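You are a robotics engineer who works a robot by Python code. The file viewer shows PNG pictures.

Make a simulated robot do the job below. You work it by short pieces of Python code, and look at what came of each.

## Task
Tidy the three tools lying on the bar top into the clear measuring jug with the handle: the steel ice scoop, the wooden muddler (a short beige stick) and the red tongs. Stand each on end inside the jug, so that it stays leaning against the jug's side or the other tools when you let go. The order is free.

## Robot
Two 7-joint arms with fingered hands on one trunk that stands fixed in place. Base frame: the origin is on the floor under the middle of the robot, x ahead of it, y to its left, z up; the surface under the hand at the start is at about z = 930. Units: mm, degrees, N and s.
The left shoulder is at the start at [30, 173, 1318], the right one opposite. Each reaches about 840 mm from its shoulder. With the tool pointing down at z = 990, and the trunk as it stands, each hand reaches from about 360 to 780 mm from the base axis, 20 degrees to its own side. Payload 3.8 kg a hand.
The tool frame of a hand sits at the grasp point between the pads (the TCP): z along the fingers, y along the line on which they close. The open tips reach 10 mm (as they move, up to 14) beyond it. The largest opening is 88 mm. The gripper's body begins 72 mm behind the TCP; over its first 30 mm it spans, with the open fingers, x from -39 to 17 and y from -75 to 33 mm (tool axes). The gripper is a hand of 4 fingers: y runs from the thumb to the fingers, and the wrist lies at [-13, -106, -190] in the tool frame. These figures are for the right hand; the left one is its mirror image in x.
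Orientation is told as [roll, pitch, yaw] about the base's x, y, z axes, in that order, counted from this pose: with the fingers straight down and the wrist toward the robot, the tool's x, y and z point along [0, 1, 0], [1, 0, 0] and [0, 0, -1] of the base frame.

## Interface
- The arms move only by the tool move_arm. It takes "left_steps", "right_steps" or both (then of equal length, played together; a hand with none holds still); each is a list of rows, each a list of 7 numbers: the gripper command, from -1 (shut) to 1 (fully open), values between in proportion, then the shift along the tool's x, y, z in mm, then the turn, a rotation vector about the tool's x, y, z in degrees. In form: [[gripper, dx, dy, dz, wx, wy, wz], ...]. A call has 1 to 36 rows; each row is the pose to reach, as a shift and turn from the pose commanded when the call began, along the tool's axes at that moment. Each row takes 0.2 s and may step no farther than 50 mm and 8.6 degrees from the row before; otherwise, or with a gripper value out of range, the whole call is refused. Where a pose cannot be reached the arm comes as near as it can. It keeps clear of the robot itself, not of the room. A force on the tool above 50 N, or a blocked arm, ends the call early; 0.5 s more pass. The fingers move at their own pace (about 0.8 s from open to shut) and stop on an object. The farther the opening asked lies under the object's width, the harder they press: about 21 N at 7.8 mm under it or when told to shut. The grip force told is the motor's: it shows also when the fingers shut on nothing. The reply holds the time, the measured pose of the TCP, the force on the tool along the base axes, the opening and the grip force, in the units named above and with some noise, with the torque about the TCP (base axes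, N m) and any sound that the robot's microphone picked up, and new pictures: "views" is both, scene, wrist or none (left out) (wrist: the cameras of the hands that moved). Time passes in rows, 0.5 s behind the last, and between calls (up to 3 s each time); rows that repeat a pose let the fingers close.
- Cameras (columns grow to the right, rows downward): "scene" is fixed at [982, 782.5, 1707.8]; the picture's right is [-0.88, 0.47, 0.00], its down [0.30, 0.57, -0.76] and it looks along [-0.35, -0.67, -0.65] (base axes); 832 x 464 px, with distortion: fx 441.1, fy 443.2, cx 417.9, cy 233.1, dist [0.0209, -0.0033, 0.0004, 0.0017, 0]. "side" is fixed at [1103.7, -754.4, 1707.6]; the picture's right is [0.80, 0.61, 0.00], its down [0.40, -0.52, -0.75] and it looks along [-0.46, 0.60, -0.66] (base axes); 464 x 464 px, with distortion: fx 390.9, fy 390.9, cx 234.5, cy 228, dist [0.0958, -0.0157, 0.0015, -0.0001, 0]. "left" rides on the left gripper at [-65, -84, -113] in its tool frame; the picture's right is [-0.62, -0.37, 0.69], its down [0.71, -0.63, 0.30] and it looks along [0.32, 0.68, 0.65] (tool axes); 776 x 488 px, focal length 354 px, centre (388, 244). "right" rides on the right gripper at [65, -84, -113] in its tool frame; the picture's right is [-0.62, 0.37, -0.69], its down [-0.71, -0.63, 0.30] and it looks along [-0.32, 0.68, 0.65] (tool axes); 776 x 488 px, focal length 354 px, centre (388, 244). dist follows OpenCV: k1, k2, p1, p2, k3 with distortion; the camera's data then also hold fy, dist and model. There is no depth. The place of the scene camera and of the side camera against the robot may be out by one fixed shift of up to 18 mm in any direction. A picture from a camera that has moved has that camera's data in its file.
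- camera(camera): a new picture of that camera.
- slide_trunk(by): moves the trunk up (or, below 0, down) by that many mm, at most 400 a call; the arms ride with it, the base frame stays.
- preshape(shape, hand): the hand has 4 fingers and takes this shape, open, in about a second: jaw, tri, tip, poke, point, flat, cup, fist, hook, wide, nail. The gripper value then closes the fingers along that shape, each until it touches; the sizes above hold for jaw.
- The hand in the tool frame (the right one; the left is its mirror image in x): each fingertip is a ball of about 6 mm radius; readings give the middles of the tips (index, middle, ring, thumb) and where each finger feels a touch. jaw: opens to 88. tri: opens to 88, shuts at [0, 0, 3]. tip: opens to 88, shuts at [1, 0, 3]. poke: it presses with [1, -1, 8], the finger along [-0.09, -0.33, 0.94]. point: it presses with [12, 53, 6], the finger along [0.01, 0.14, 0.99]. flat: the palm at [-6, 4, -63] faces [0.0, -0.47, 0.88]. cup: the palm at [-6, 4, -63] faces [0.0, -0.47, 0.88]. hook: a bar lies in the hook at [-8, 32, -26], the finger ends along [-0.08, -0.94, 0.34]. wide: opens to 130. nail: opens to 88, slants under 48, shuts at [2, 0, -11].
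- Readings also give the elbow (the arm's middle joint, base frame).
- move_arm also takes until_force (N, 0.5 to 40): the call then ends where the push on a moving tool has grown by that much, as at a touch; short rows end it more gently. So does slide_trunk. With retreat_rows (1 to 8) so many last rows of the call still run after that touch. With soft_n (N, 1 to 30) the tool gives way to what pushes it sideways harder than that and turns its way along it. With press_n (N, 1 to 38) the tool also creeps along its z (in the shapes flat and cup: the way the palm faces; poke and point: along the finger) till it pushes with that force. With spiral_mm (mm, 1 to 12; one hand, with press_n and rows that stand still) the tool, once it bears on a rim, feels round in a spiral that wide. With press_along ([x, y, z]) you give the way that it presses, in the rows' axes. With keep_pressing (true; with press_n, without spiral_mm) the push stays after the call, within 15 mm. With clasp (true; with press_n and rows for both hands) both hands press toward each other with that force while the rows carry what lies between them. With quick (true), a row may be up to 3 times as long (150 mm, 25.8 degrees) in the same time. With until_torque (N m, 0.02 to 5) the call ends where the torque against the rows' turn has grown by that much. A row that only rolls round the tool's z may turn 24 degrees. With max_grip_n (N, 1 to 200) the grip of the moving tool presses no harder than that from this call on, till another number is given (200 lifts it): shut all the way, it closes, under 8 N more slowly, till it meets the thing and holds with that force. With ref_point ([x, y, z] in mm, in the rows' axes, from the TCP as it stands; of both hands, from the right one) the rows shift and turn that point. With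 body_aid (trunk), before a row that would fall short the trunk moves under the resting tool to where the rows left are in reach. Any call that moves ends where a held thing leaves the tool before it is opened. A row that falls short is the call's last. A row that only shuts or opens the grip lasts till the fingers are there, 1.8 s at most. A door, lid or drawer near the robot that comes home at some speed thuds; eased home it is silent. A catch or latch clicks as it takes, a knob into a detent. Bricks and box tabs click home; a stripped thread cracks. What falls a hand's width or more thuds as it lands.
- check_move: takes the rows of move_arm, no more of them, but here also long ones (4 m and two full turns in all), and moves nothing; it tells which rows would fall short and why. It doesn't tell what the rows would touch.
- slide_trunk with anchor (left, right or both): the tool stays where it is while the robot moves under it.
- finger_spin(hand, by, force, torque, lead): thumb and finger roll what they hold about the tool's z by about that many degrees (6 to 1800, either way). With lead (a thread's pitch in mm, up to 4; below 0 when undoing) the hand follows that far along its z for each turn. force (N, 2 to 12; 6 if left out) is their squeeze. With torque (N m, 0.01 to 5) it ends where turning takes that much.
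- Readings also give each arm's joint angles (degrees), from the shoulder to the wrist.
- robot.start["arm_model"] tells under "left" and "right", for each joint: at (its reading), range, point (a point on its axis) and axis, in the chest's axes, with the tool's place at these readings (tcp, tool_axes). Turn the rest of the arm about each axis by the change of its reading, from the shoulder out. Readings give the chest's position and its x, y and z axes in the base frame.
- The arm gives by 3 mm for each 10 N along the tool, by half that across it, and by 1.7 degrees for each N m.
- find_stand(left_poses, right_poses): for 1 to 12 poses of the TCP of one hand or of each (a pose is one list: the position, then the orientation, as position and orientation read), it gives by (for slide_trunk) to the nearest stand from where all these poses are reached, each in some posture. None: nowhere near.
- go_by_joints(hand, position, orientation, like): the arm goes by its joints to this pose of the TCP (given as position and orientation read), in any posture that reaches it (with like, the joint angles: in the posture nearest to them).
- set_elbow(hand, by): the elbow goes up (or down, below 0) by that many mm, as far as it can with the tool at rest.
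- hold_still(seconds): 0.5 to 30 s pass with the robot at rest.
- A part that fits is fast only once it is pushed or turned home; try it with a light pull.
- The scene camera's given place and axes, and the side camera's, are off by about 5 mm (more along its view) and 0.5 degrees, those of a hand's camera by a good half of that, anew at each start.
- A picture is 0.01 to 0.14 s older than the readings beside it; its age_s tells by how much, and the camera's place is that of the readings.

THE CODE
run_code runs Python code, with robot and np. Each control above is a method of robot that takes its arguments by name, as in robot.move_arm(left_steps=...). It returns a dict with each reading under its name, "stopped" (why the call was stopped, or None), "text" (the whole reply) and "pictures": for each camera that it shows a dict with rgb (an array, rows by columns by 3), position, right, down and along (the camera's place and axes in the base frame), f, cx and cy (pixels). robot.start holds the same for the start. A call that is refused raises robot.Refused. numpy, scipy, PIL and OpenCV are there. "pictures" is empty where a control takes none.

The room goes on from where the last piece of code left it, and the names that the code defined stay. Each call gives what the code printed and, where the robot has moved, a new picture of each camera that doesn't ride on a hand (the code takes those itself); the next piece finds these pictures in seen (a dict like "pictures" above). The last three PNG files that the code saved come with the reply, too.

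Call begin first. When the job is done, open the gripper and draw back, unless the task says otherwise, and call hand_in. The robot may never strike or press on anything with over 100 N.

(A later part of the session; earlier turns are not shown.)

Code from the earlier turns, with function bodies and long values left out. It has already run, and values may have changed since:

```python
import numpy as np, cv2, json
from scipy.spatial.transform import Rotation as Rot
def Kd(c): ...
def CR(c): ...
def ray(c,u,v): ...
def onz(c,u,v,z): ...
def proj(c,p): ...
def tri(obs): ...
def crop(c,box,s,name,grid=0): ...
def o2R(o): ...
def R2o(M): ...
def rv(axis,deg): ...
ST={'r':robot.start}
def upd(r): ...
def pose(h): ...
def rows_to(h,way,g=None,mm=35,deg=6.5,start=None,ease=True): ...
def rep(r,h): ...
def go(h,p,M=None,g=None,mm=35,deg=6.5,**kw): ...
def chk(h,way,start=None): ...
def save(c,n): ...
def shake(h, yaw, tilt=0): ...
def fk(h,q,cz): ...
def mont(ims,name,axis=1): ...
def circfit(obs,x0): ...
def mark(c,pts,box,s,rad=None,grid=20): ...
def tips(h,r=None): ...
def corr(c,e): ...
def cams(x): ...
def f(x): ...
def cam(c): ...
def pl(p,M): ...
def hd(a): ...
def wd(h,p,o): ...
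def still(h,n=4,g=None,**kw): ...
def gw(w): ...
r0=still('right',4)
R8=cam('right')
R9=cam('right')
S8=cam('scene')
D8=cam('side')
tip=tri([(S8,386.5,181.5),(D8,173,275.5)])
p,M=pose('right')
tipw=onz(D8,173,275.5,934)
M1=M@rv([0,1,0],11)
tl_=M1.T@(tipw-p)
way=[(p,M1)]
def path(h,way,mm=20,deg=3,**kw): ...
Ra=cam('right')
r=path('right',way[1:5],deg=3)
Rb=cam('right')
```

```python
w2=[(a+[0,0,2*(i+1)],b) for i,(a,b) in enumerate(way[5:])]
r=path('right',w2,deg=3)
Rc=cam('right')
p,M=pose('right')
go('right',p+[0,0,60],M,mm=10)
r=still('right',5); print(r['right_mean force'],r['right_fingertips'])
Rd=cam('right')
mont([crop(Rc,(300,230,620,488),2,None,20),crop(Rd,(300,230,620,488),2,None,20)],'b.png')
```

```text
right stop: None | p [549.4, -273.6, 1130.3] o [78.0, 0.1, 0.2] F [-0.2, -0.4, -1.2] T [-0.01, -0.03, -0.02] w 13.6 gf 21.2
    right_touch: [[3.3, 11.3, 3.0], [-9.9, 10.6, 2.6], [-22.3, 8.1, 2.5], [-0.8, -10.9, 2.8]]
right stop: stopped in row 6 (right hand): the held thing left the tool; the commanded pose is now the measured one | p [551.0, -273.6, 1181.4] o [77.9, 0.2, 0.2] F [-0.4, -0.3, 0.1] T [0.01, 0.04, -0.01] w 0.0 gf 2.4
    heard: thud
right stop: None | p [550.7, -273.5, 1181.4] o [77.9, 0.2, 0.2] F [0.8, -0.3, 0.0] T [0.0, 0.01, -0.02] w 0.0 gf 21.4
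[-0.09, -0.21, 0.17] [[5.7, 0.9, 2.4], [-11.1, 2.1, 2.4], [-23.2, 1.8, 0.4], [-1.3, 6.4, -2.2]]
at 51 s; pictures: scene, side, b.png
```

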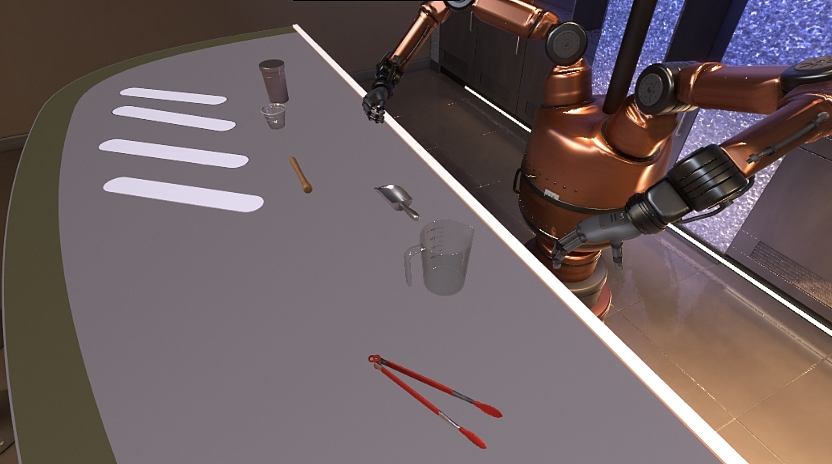

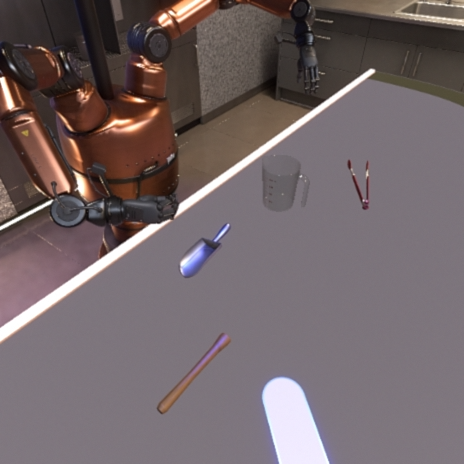

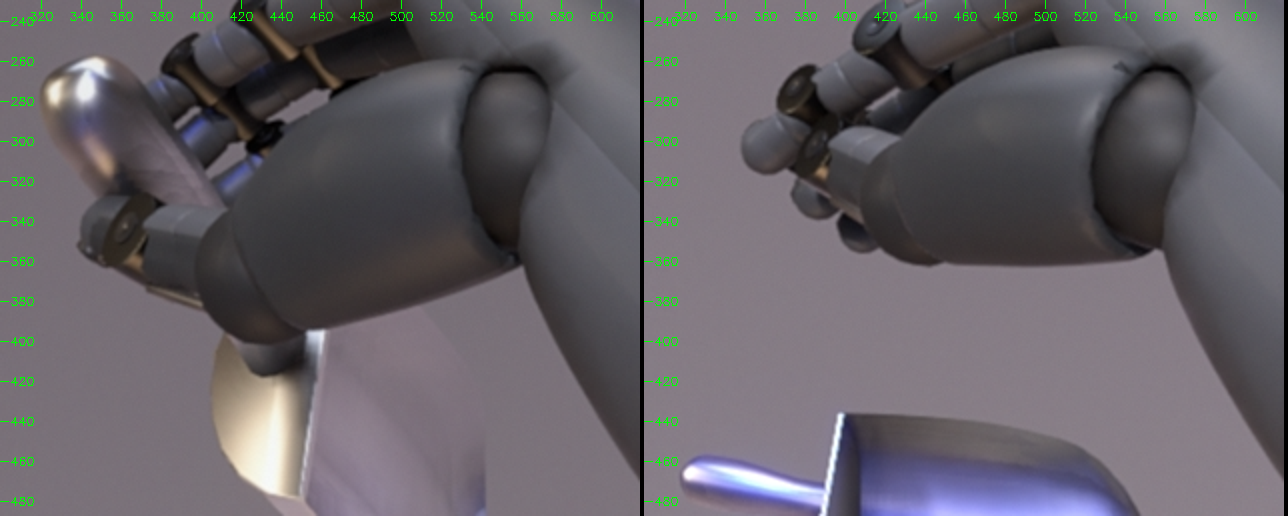

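```python
go('right',[520,-200,1190],[0,0,45],g=gw(20))
Ml=shake('left',-85,0)
along=Ml@[0.32,0.68,0.65]; cp=np.array([520,-200,1220])-along*260
pt=cp-Ml@[-65,-84,-113]; print(pt,along)
chk('left',[([450,300,1300],[0,0,-40]),(pt,Ml)])
```

```text
right stop: None | p [519.9, -198.7, 1191.0] o [-0.2, -0.2, 44.7] F [-0.7, -0.5, 0.0] T [-0.02, 0.06, -0.03] w 19.6 gf 0.1
[ 422.7 -152.3 1238.2] [ 0.7 -0.6 -0.3]
10 every row is in reach
left fingertips at the last pose, as now bent (base frame): [[471.0, -151.0, 1243.0], [472.0, -152.0, 1229.0], [472.0, -149.0, 1215.0], [373.0, -159.0, 1238.0]]
at 54 s; pictures: scene, side
```

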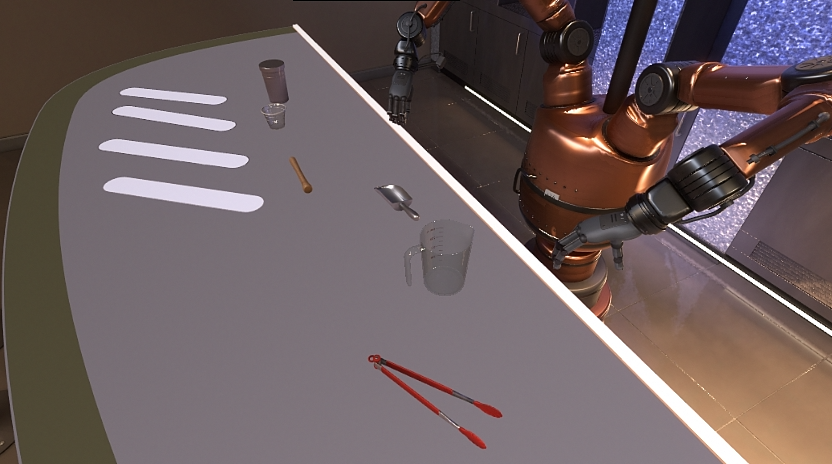

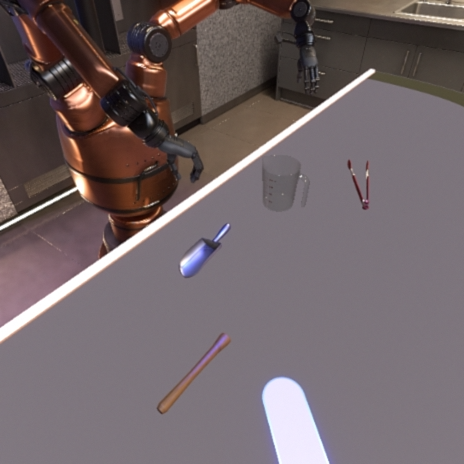

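```python
go('right',[610,-250,1190],[0,0,45])
cp=np.array([610,-250,1230])-along*340
pt=cp-Ml@[-65,-84,-113]; print(pt)
r=path('left',[(np.array([470,250,1290]),rv([0,0,1],-22)@Rot.from_rotvec(Rot.from_matrix(rv([0,0,1],45)@Ml@o2R([0,0,-40]).T).as_rotvec()*0.5).as_matrix()@o2R([0,0,-40])),(pt,Ml)],mm=35,deg=6)
La=cam('left')
p,M=pose('right')
def ortho(c,p,M,x0,ys,zs,s=6):
    Y,Z=np.meshgrid(np.arange(ys[0],ys[1],1/s),np.arange(zs[0],zs[1],1/s))
    Pw=p+np.stack([np.full_like(Y,x0),Y,Z],-1).reshape(-1,3)@M.T
    uv=proj(c,Pw).reshape(Y.shape+(2,)).astype(np.float32)
    im=cv2.remap(c['rgb'],uv[...,0],uv[...,1],cv2.INTER_CUBIC)
    im=(255*(im/255.)**0.6).astype(np.uint8)
    for y in range(ys[0],ys[1],10):
        X=int((y-ys[0])*s); cv2.line(im,(X,0),(X,10),(0,255,0),1); cv2.putText(im,str(y),(X-10,22),0,.4,(0,255,0),1)
    for z in range(zs[0],zs[1],10):
        X=int((z-zs[0])*s); cv2.line(im,(0,X),(10,X),(0,255,0),1); cv2.putText(im,str(z),(12,X+4),0,.4,(0,255,0),1)
    return im
im=ortho(La,p,M,3,(-70,70),(-100,30))
for t in ST['r']['right_fingertips']: cv2.circle(im,(int((t[1]+70)*6),int((t[2]+100)*6)),36,(255,255,0),1)
mont([La['rgb'],im],'a.png')
```

```text
right stop: None | p [608.9, -252.4, 1187.7] o [-0.1, 0.2, 45.0] F [0.7, 0.0, -0.7] T [0.02, 0.01, 0.0] w 19.6 gf 0.1
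[ 453.9 -155.2 1273.8]
left stop: None | p [455.3, -156.3, 1272.9] o [-89.9, -0.3, 4.8] F [-0.8, 0.2, -0.3] T [0.03, -0.02, -0.03] w 87.6 gf 0.0
at 61 s; pictures: scene, side, a.png
```

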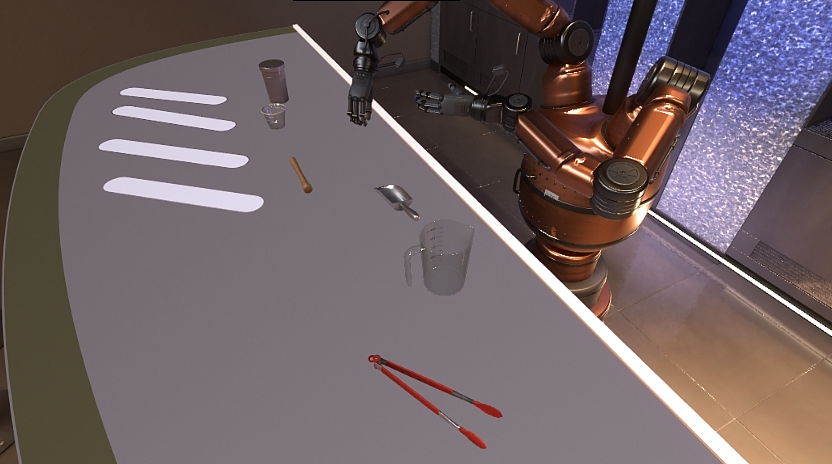

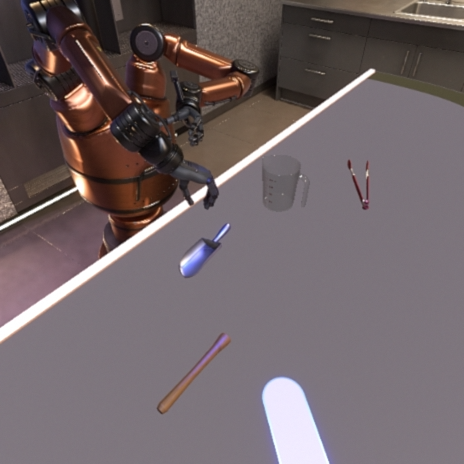

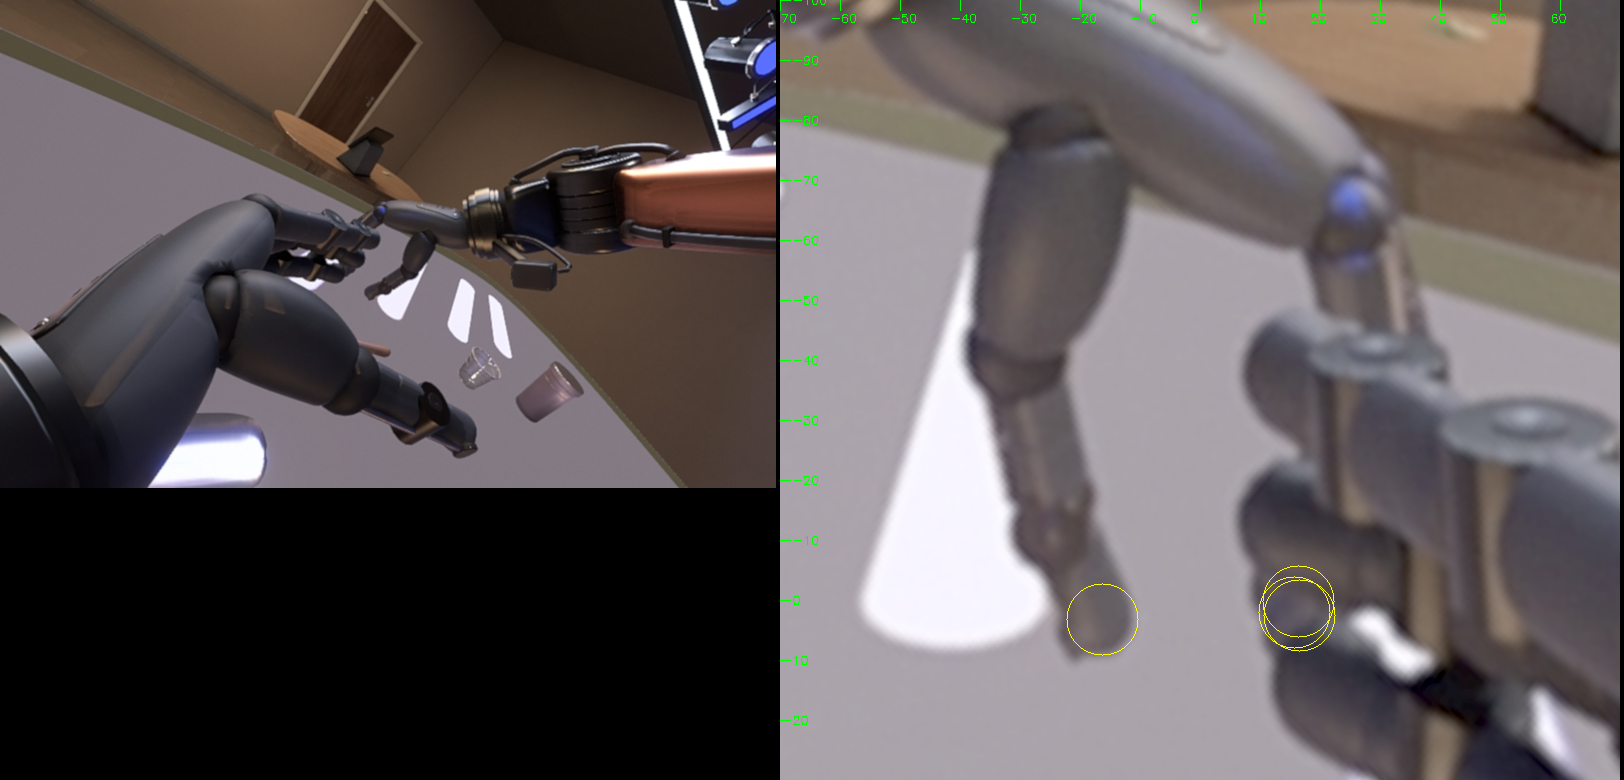

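```python
print(ST['r']['left_elbow'],ST['r']['left_joint angles'])
pl_,Ml_=pose('left')
Mn=rv([0.6,0.7,0],14)@rv([0,0,1],-4)@Ml_
cpos=pl_+Ml_@[-65,-84,-113]
go('left',cpos-Mn@[-65,-84,-113],Mn)
print(ST['r']['left_elbow'])
def prof():
    La=cam('left'); p,M=pose('right')
    im=ortho(La,p,M,3,(-70,70),(-100,30),4)
    for t in ST['r']['right_fingertips']: cv2.circle(im,(int((t[1]+70)*4),int((t[2]+100)*4)),24,(255,255,0),1)
    return im
ims=[prof()]
still('right',2,g=gw(4)); ims.append(prof())
still('right',2,g=gw(45)); ims.append(prof())
mont(ims,'a.png')
```

```text
[304.0, 320.0, 1220.7] [37.7, 94.7, 72.9, 126.7, -3.9, -43.5, -13.7]
left stop: None | p [432.5, -148.1, 1241.3] o [-80.5, 10.5, 1.8] F [-0.3, 0.1, -0.3] T [-0.02, 0.0, 0.0] w 87.6 gf 0.1
[306.2, 338.8, 1283.8]
right stop: None | p [608.8, -252.1, 1187.6] o [-0.1, 0.2, 45.0] F [-0.4, 0.4, 0.1] T [0.02, -0.01, -0.01] w 4.8 gf 0.0
right stop: None | p [608.8, -252.1, 1187.6] o [-0.1, 0.2, 45.0] F [0.5, 0.8, 0.3] T [0.0, -0.01, -0.01] w 43.7 gf 0.1
at 64 s; pictures: scene, side, a.png
```

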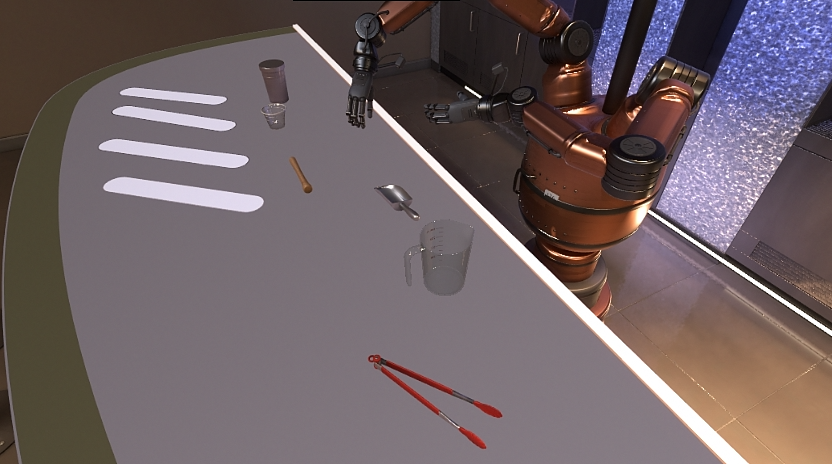

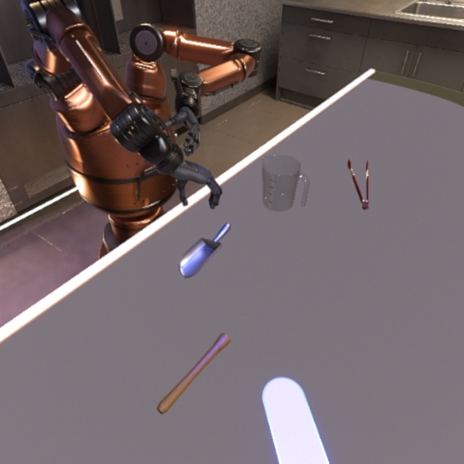

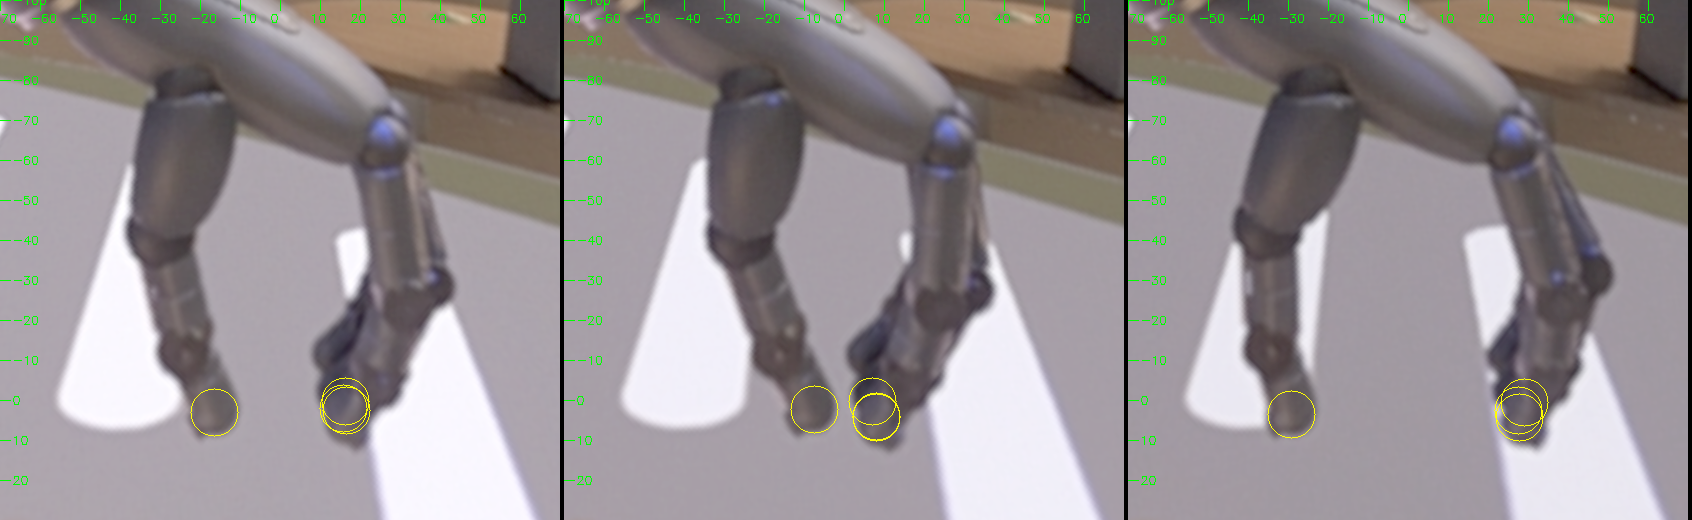

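```python
go('left',[470,150,1300],Rot.from_rotvec(Rot.from_matrix(pose('left')[1]@o2R([0,0,-40]).T).as_rotvec()*0.5).as_matrix()@o2R([0,0,-40]))
go('left',[480,430,1230],[0,0,-40])
print(ST['r']['left_elbow'])
go('right',[480,-170,1090],[0,0,10],g=0.3); Re=cam('right')
go('right',[560,-210,1070],[0,0,50]); Rf=cam('right')
S9=cam('scene');D9=cam('side')
mont([Re['rgb'],Rf['rgb']],'a.png')
mont([crop(S9,(365,175,430,230),10,None,10),crop(D9,(170,215,240,285),10,None,10)],'b.png')
```

```text
left stop: None | p [467.9, 147.8, 1300.3] o [-41.2, -2.3, -17.1] F [0.2, -0.5, -1.2] T [0.01, -0.03, -0.02] w 87.6 gf 0.0
left stop: None | p [482.3, 429.2, 1228.2] o [0.3, -0.2, -39.9] F [0.2, 0.0, 0.4] T [0.02, 0.0, 0.0] w 87.6 gf 0.1
[127.8, 426.5, 1490.5]
right stop: None | p [480.2, -168.5, 1095.2] o [0.2, -0.1, 10.3] F [0.7, -0.1, 0.0] T [0.02, 0.02, -0.01] w 58.7 gf 0.0
right stop: None | p [559.5, -209.8, 1066.1] o [0.4, 0.0, 49.8] F [0.5, -0.2, -1.0] T [0.0, -0.03, 0.01] w 58.7 gf 0.0
at 72 s; pictures: scene, side, a.png, b.png
```

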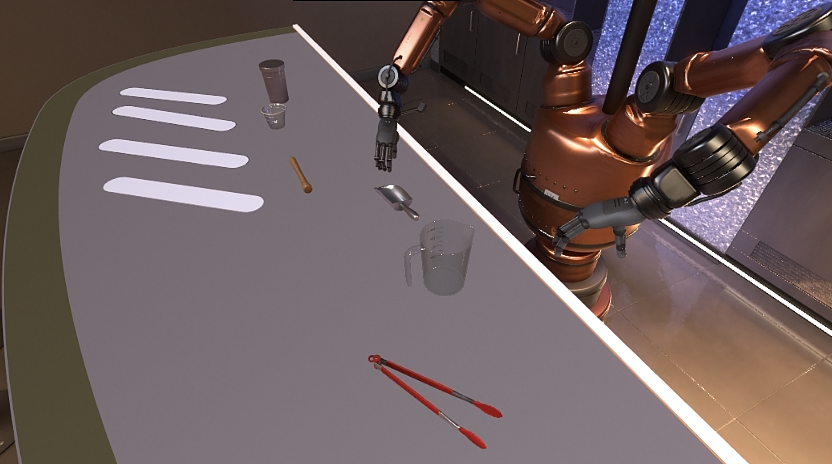

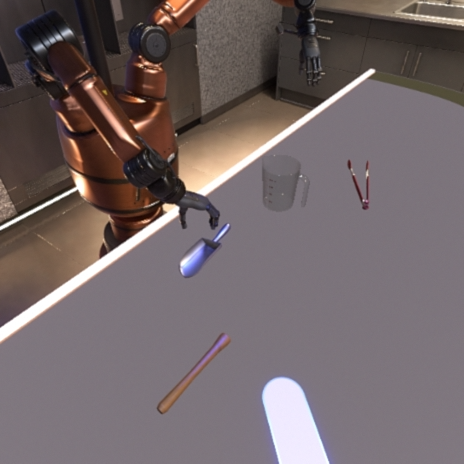

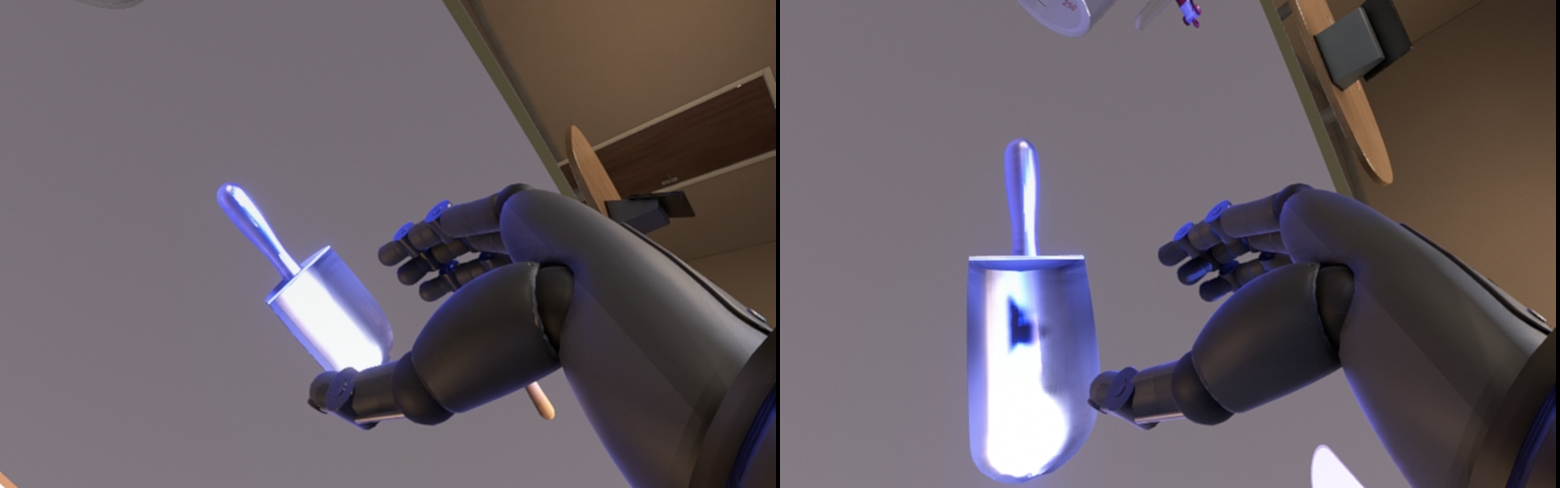

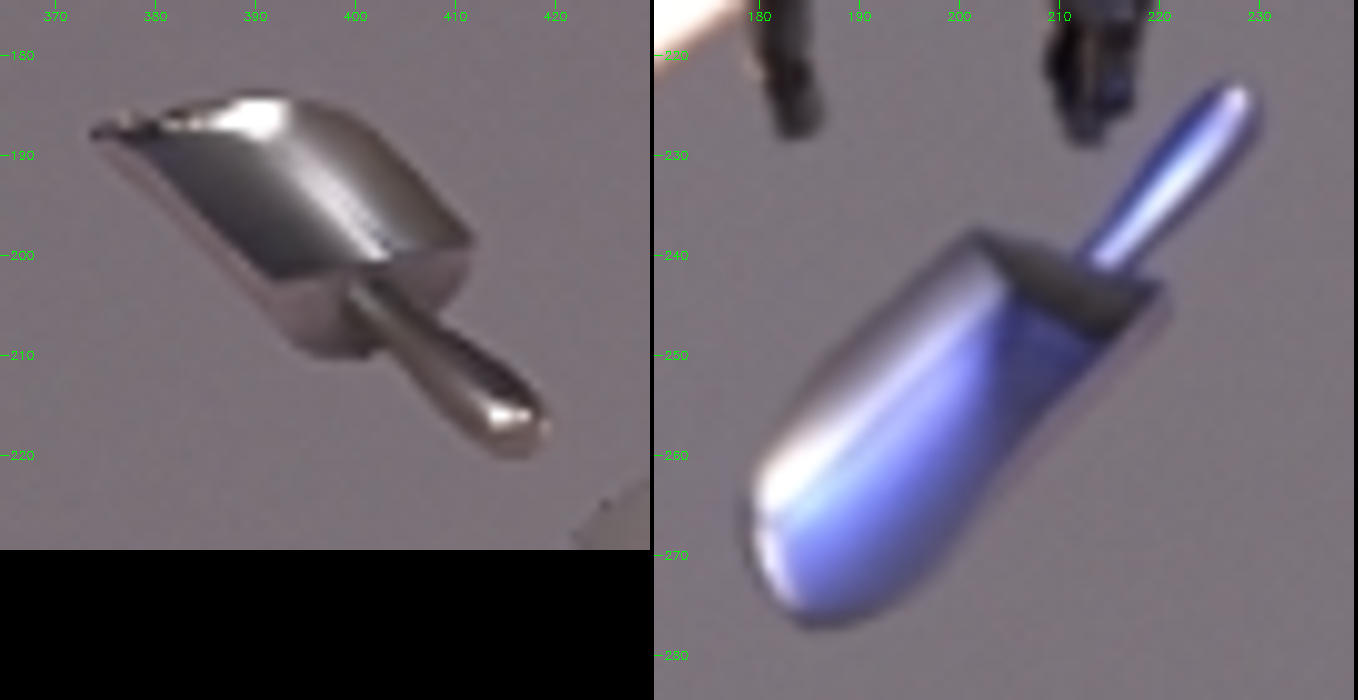

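```python
mont([crop(Re,(205,170,405,380),4,None,20),crop(Rf,(175,130,335,488),3,None,20)],'a.png')
ball=tri([(Re,230,196.5),(Rf,242.5,156),(S9,415.7,216.8),(D9,227,225.5)]);print('ball',ball)
a=tri([(Re,328.5,247.5),(Rf,303,257),(S9,391,202),(D9,220,243.3)]);print('cA',a)
b=tri([(Re,266.5,300.5),(Rf,190,258.5),(S9,411.5,198.3),(D9,201.5,238)]);print('cB',b)
t=tri([(Rf,245,478),(S9,380,186.8),(D9,180.3,267)]);print('tip',t)
```

```text
ball (array([547.5, -77.5, 959.6]), array([1.9, 1.2, 1.3, 2.5]))
cA (array([ 586.3, -154.8,  971.5]), array([0.9, 1.8, 1.8, 1.4]))
cB (array([ 519.3, -158.9,  957.8]), array([1.9, 0.7, 2.1, 1.1]))
tip (array([ 558.6, -279.8,  949.3]), array([ 2.3, 13.8, 12.5]))
at 72 s; pictures: a.png
```

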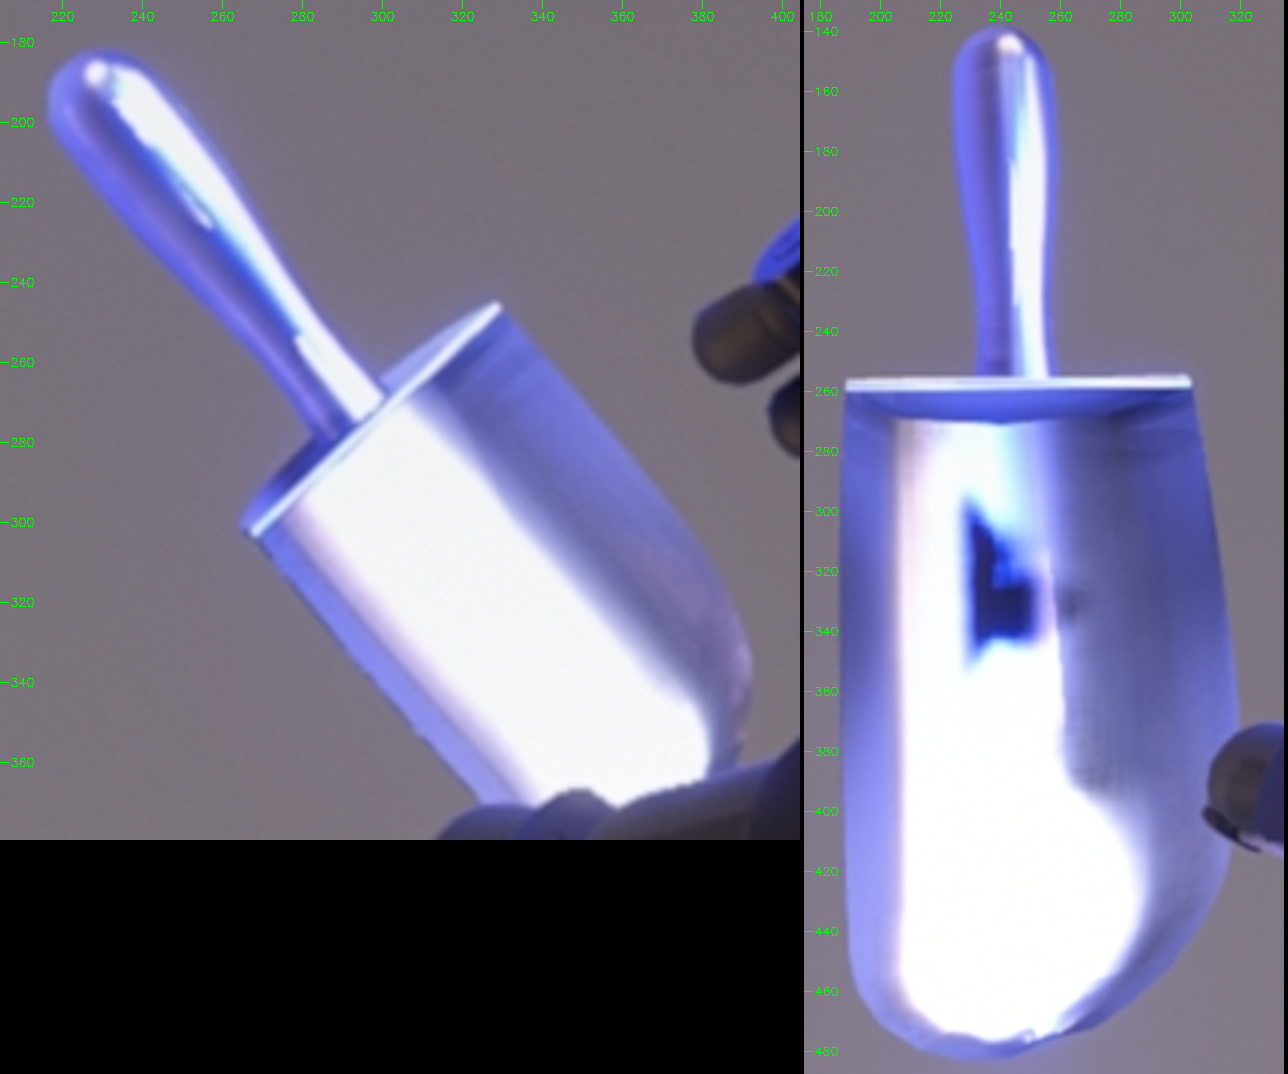

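```python
Mg=o2R([0,0,5.5])@rv([0,1,0],7)
pg=np.array([550.3,-105.3,949.5])
def settle(h,p,M,n=2,tol=1.0,**kw):
    for i in range(n):
        q,Mq=pose(h)
        if np.linalg.norm(q-p)<tol: break
        r=go(h,p,M,mm=5,**kw)
        if r['stopped']: break
go('right',pg+[0,0,60],Mg,g=gw(50))
go('right',pg+[0,0,8],Mg,mm=10)
go('right',pg,Mg,mm=4,until_force=4)
settle('right',pg,Mg)
Rg=cam('right')
still('right',2,g=gw(26))
r=still('right',4,g=-1); print(r['right_fingertips'])
Rh=cam('right')
r=upd(robot.hold_still(seconds=3)); rep(r,'right'); print(r['right_fingertips'])
mont([crop(Rg,(280,220,600,488),2,None,20),crop(Rh,(280,220,600,488),2,None,20)],'b.png')
```

```text
right stop: None | p [550.3, -105.4, 1010.4] o [6.8, -0.2, 5.7] F [-0.2, 0.1, -0.1] T [-0.02, -0.03, 0.0] w 50.2 gf 0.1
right stop: None | p [551.4, -105.9, 957.6] o [6.7, -0.2, 5.7] F [0.6, 0.7, -0.4] T [-0.01, 0.0, -0.04] w 50.2 gf 0.1
right stop: None | p [551.2, -105.2, 947.8] o [7.0, 0.4, 5.1] F [0.4, 0.0, -0.3] T [-0.01, 0.0, -0.01] w 50.2 gf 0.1
right stop: None | p [549.2, -105.3, 950.3] o [7.5, -0.1, 5.6] F [-0.1, 0.0, 0.7] T [-0.02, -0.01, 0.01] w 50.2 gf 0.0
right stop: None | p [550.3, -105.0, 948.5] o [6.6, -0.1, 5.6] F [-0.5, -0.3, -0.2] T [0.0, 0.0, 0.05] w 50.2 gf 0.1
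right stop: None | p [550.5, -105.1, 948.7] o [6.7, -0.1, 5.6] F [-0.4, 0.7, 0.5] T [0.0, 0.01, 0.0] w 27.5 gf 0.0
right stop: None | p [550.5, -105.1, 948.5] o [6.7, -0.1, 5.6] F [-0.6, -0.3, 1.0] T [0.01, 0.03, 0.0] w 5.0 gf 21.1
    right_touch: [[8.6, 10.8, -16.1], -, [-25.4, 11.9, -16.7], [1.2, -6.4, -16.8]]
[[5.8, 4.2, 1.5], [-9.0, 2.1, 0.4], [-23.0, 3.1, -0.4], [0.5, 0.1, -0.7]]
right stop: None | p [550.8, -105.0, 948.9] o [6.7, -0.1, 5.6] F [-0.2, -0.9, -0.1] T [0.01, -0.01, -0.03] w 0.0 gf 21.2
    right_touch: [[6.7, 10.4, -20.9], -, -, [0.7, -6.4, -21.4]]
[[4.4, 3.3, 3.2], [-10.0, 2.6, 0.6], [-23.5, 2.0, -2.2], [-1.0, -1.3, -0.1]]
at 84 s; pictures: scene, side, b.png
```

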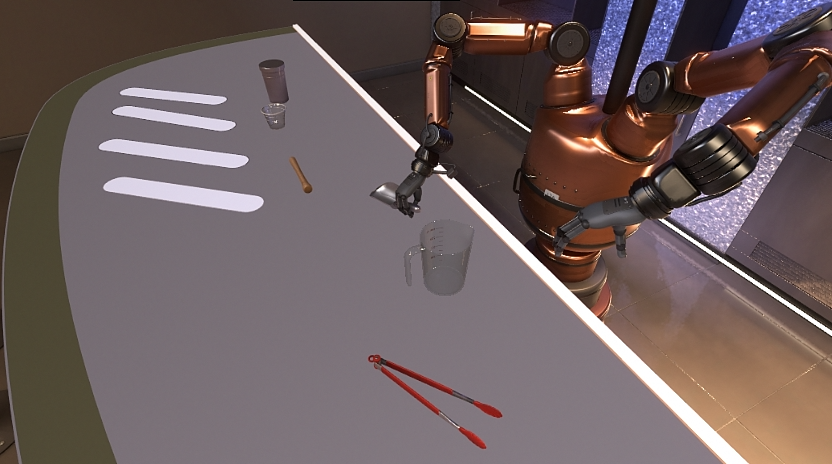

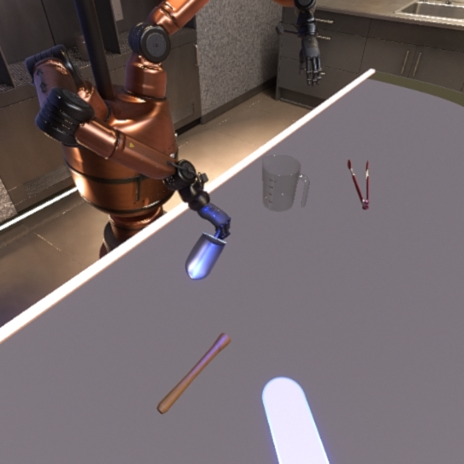

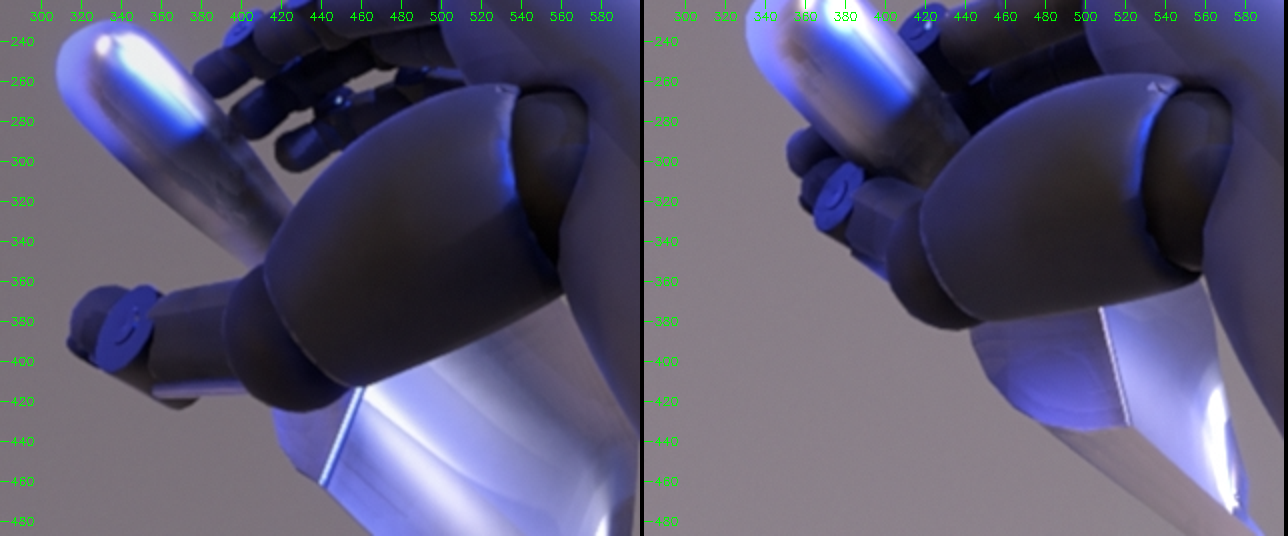

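```python
for i in range(4):
    r=upd(robot.hold_still(seconds=3)); rep(r,'right'); print(r['right_fingertips'],r['right_mean force'])
Ri=cam('right')
mont([crop(Ri,(280,170,620,488),3,None,20)],'b.png')
```

```text
right stop: None | p [550.8, -105.0, 948.9] o [6.7, -0.1, 5.6] F [-0.8, -1.2, 0.5] T [-0.01, -0.02, 0.02] w 0.0 gf 21.3
    right_touch: [[7.0, 8.6, -22.1], -, -, [1.5, -9.2, -22.1]]
[[5.7, 2.1, 3.5], [-8.7, 0.1, 0.4], [-22.0, 0.9, -1.8], [0.3, -2.0, 0.4]] [0.09, -0.13, -0.06]
right stop: None | p [550.2, -105.8, 950.7] o [6.7, -0.1, 5.6] F [-0.2, -0.9, -0.9] T [-0.04, 0.02, 0.03] w 0.0 gf 21.0
    right_touch: [[6.1, 8.1, -24.8], -, -, [2.3, -9.7, -24.4]]
[[5.9, 1.9, 2.8], [-8.1, -0.3, 0.9], [-21.5, 1.0, -2.3], [-0.1, -2.7, 1.2]] [-0.06, -0.2, -0.01]
right stop: None | p [550.2, -105.8, 950.7] o [6.7, -0.1, 5.6] F [-0.9, -0.4, -0.2] T [0.02, 0.0, 0.02] w 0.0 gf 20.6
    right_touch: [[7.0, 7.6, -23.8], -, -, [1.9, -10.0, -24.6]]
[[5.4, 1.3, 2.7], [-8.1, -0.3, 0.9], [-21.5, 1.0, -2.3], [0.6, -4.0, 2.2]] [0.15, 0.14, -0.04]
right stop: None | p [550.2, -105.8, 950.7] o [6.7, -0.1, 5.6] F [-0.3, 0.2, -0.5] T [0.04, 0.0, 0.03] w 0.0 gf 21.0
    right_touch: [[6.8, 7.9, -24.5], -, -, [2.8, -9.9, -24.8]]
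[[5.4, 1.3, 2.7], [-8.1, -0.3, 0.9], [-21.5, 1.0, -2.3], [0.6, -4.0, 2.2]] [0.02, 0.14, -0.19]
at 96 s; pictures: scene, side, b.png
```

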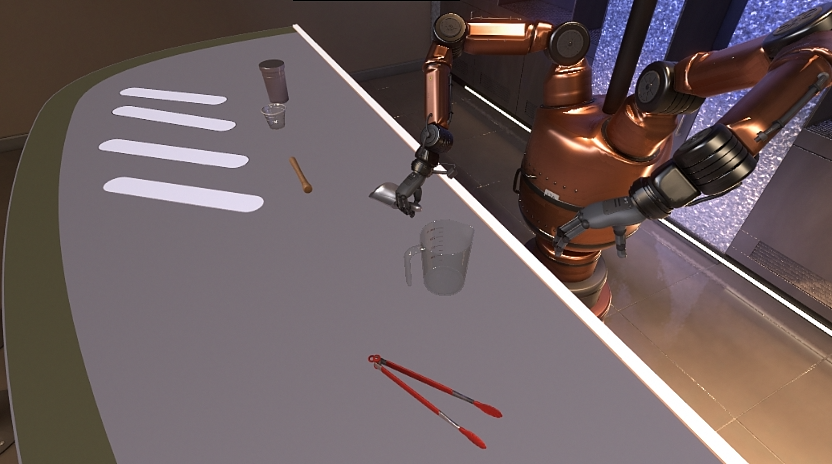

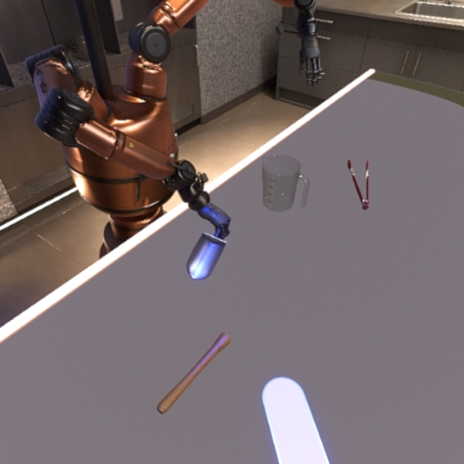

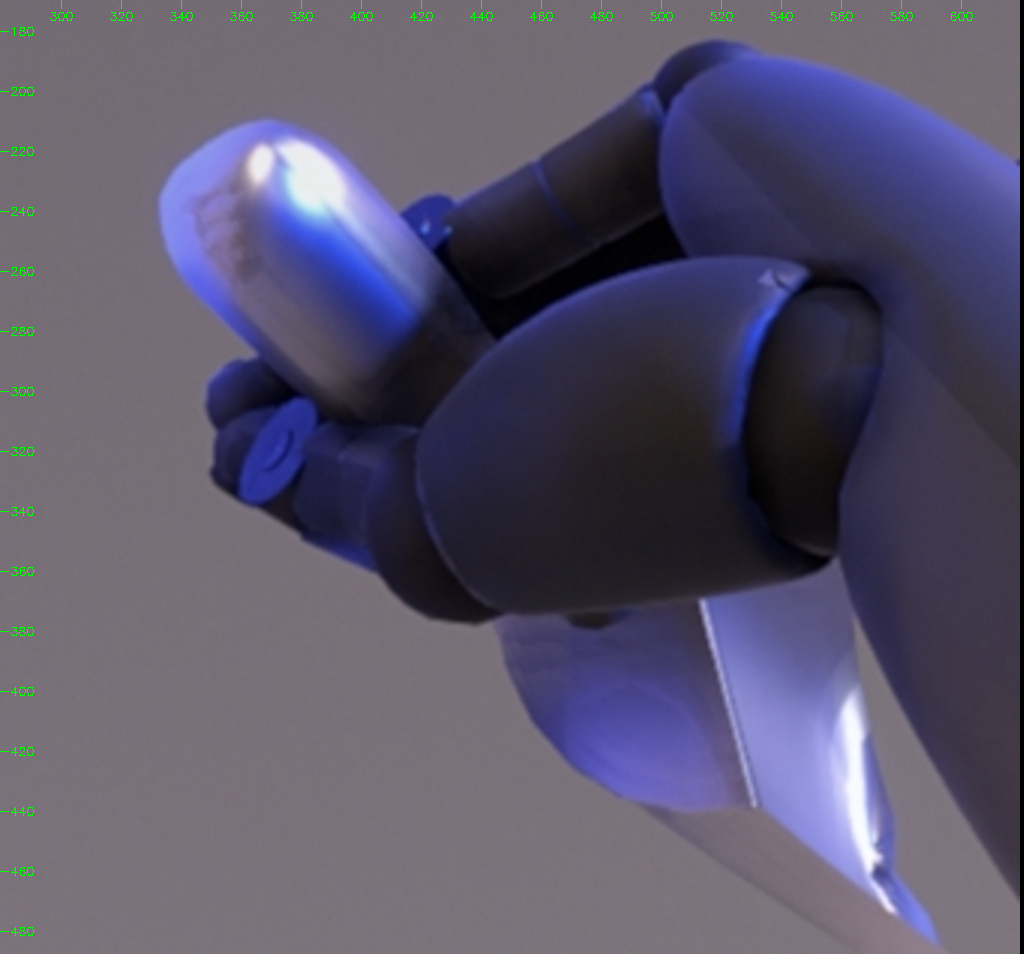

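```python
S9=cam('scene');D9=cam('side')
mont([crop(S9,(360,170,430,230),10,None,10),crop(D9,(175,215,245,285),10,None,10)],'b.png')
```

```text
at 96 s; pictures: b.png
```

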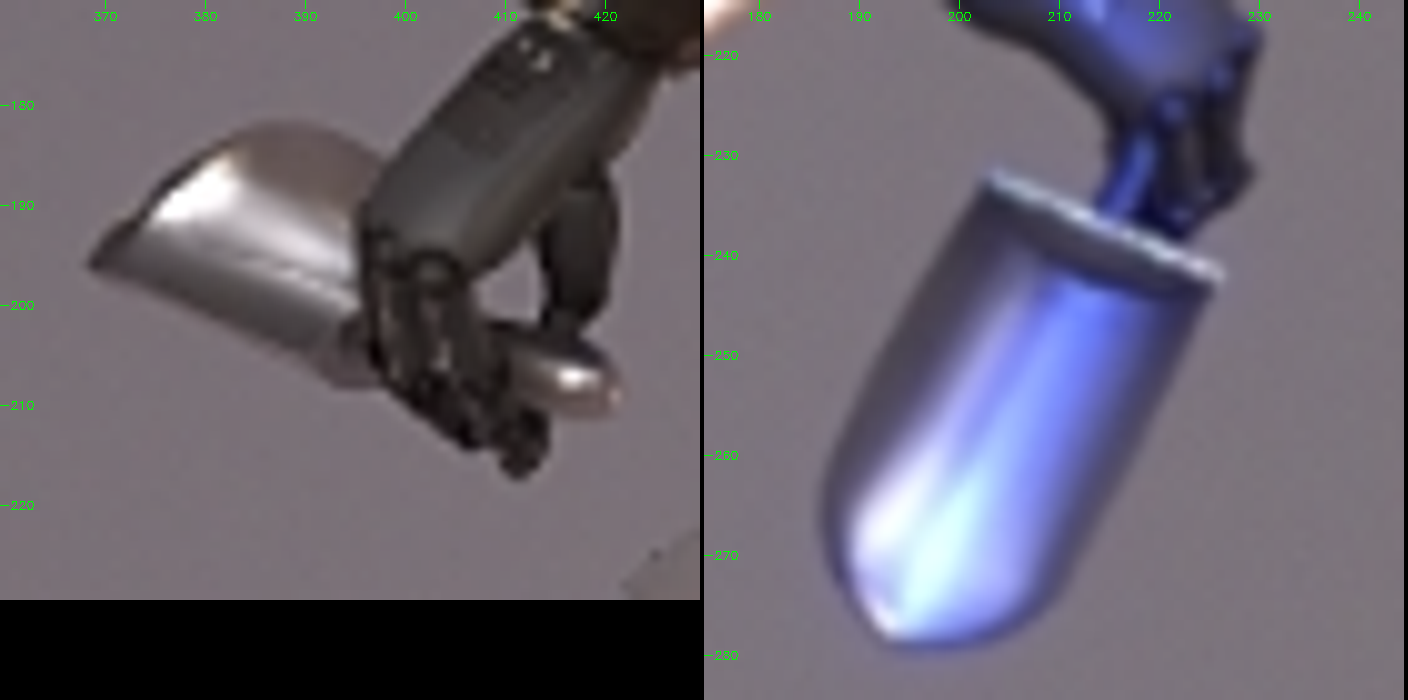

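```python
nose=tri([(S9,373.5,191),(D9,193,278.5)]); print('nose',nose)
cBn=tri([(Ri,531,438),(D9,203,232)]); print('cB',cBn)
balln=tri([(Ri,369,247),(S9,418,208)]); print('ball',balln)
p,M=pose('right')
nw=nose[0]; nt=M.T@(nw-p); print('nose in tool',nt,'ball in tool',M.T@(balln[0]-p))
```

```text
nose (array([ 592. , -277. ,  936.5]), array([2., 2.]))
cB (array([ 532. , -163.2,  989.9]), array([1.2, 1.2]))
ball (array([540.7, -78.8, 985.9]), array([0., 0.]))
nose in tool [-174.9   24.9   -6.2] ball in tool [ 31.7  -6.7 -31.8]
at 96 s; pictures: none, as the robot has not moved
```

```python
def align(a,b):
    a=a/np.linalg.norm(a);b=b/np.linalg.norm(b);v=np.cross(a,b)
    return v/np.linalg.norm(v)*np.arctan2(np.linalg.norm(v),a@b)
d=M@(nt-np.array([2,-1,-24.5])); w=align(d,np.array([0,0,-1.]))
way=[]
for t in np.linspace(0,1,9)[1:]:
    Mt=rv([0,0,1],-25*t)@Rot.from_rotvec(w*t).as_matrix()@M
    way.append((nw+[0,0,-3*t]-Mt@nt,Mt))
print(way[-1][0],R2o(way[-1][1]))
r=path('right',way[:4],deg=3); print(r['right_fingertips'])
Ra=cam('right')
r=path('right',way[4:],deg=3); print(r['right_fingertips'])
r=still('right',5); print(r['right_mean force'])
Rb=cam('right')
p,M=pose('right')
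go('right',p+[0,0,7],M,mm=3)
r=still('right',5); print(r['right_mean force'])
Rc=cam('right')
r=upd(robot.hold_still(seconds=5)); rep(r,'right'); print(r['right_fingertips'],r['right_mean force'])
Rd=cam('right')
mont([np.hstack([crop(x,(300,170,620,488),2,None,20) for x in pr]) for pr in ((Ra,Rb),(Rc,Rd))],'b.png',0)
```

```text
[ 597.7 -253.5 1108.7] [ 84.1   8.3 -12.8]
right stop: None | p [589.0, -148.3, 1056.5] o [44.9, 5.5, -5.4] F [0.5, -0.3, -0.3] T [0.01, -0.03, 0.03] w 0.0 gf 20.8
    right_touch: [[5.7, 8.1, -23.5], -, -, [1.8, -10.3, -24.2]]
[[5.4, 1.3, 2.7], [-8.1, -0.3, 0.9], [-21.5, 1.0, -2.3], [0.5, -4.0, 0.5]]
right stop: None | p [597.8, -254.3, 1107.1] o [84.3, 8.1, -12.6] F [-0.2, -0.8, -1.1] T [0.01, 0.0, 0.0] w 0.0 gf 21.3
    right_touch: [[6.8, 7.9, -24.5], -, -, [1.8, -10.5, -23.7]]
[[5.4, 1.3, 2.7], [-8.1, -0.3, 0.9], [-21.5, 1.0, -2.3], [0.5, -4.0, 0.5]]
right stop: None | p [597.9, -254.0, 1106.8] o [84.3, 8.2, -12.6] F [0.2, 0.5, -1.5] T [0.02, 0.01, -0.01] w 0.0 gf 20.7
    right_touch: [[7.2, 7.9, -23.3], -, -, [1.9, -9.2, -24.0]]
[0.07, 0.06, -1.1]
right stop: None | p [598.5, -254.6, 1113.5] o [84.3, 8.2, -12.6] F [-0.1, 0.2, -0.5] T [0.06, -0.01, -0.02] w 0.0 gf 20.6
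    right_touch: [[7.1, 8.0, -24.2], -, -, [1.1, -10.0, -24.5]]
right stop: None | p [598.5, -254.7, 1113.5] o [84.3, 8.2, -12.6] F [0.2, 0.6, -0.8] T [0.0, -0.01, 0.02] w 0.0 gf 20.7
    right_touch: [[7.0, 8.4, -23.8], -, -, [2.4, -9.3, -23.9]]
[0.11, 0.03, -0.89]
right stop: None | p [598.5, -254.7, 1113.5] o [84.3, 8.2, -12.6] F [-0.8, 0.6, -1.3] T [0.01, 0.0, 0.01] w 0.0 gf 21.4
    right_touch: [[7.8, 8.4, -23.8], -, -, [2.3, -10.6, -23.9]]
[[5.4, 1.3, 2.7], [-8.1, -0.3, 0.9], [-21.5, 1.0, -2.3], [0.5, -4.0, 0.5]] [0.14, -0.04, -1.14]
at 111 s; pictures: scene, side, b.png
```

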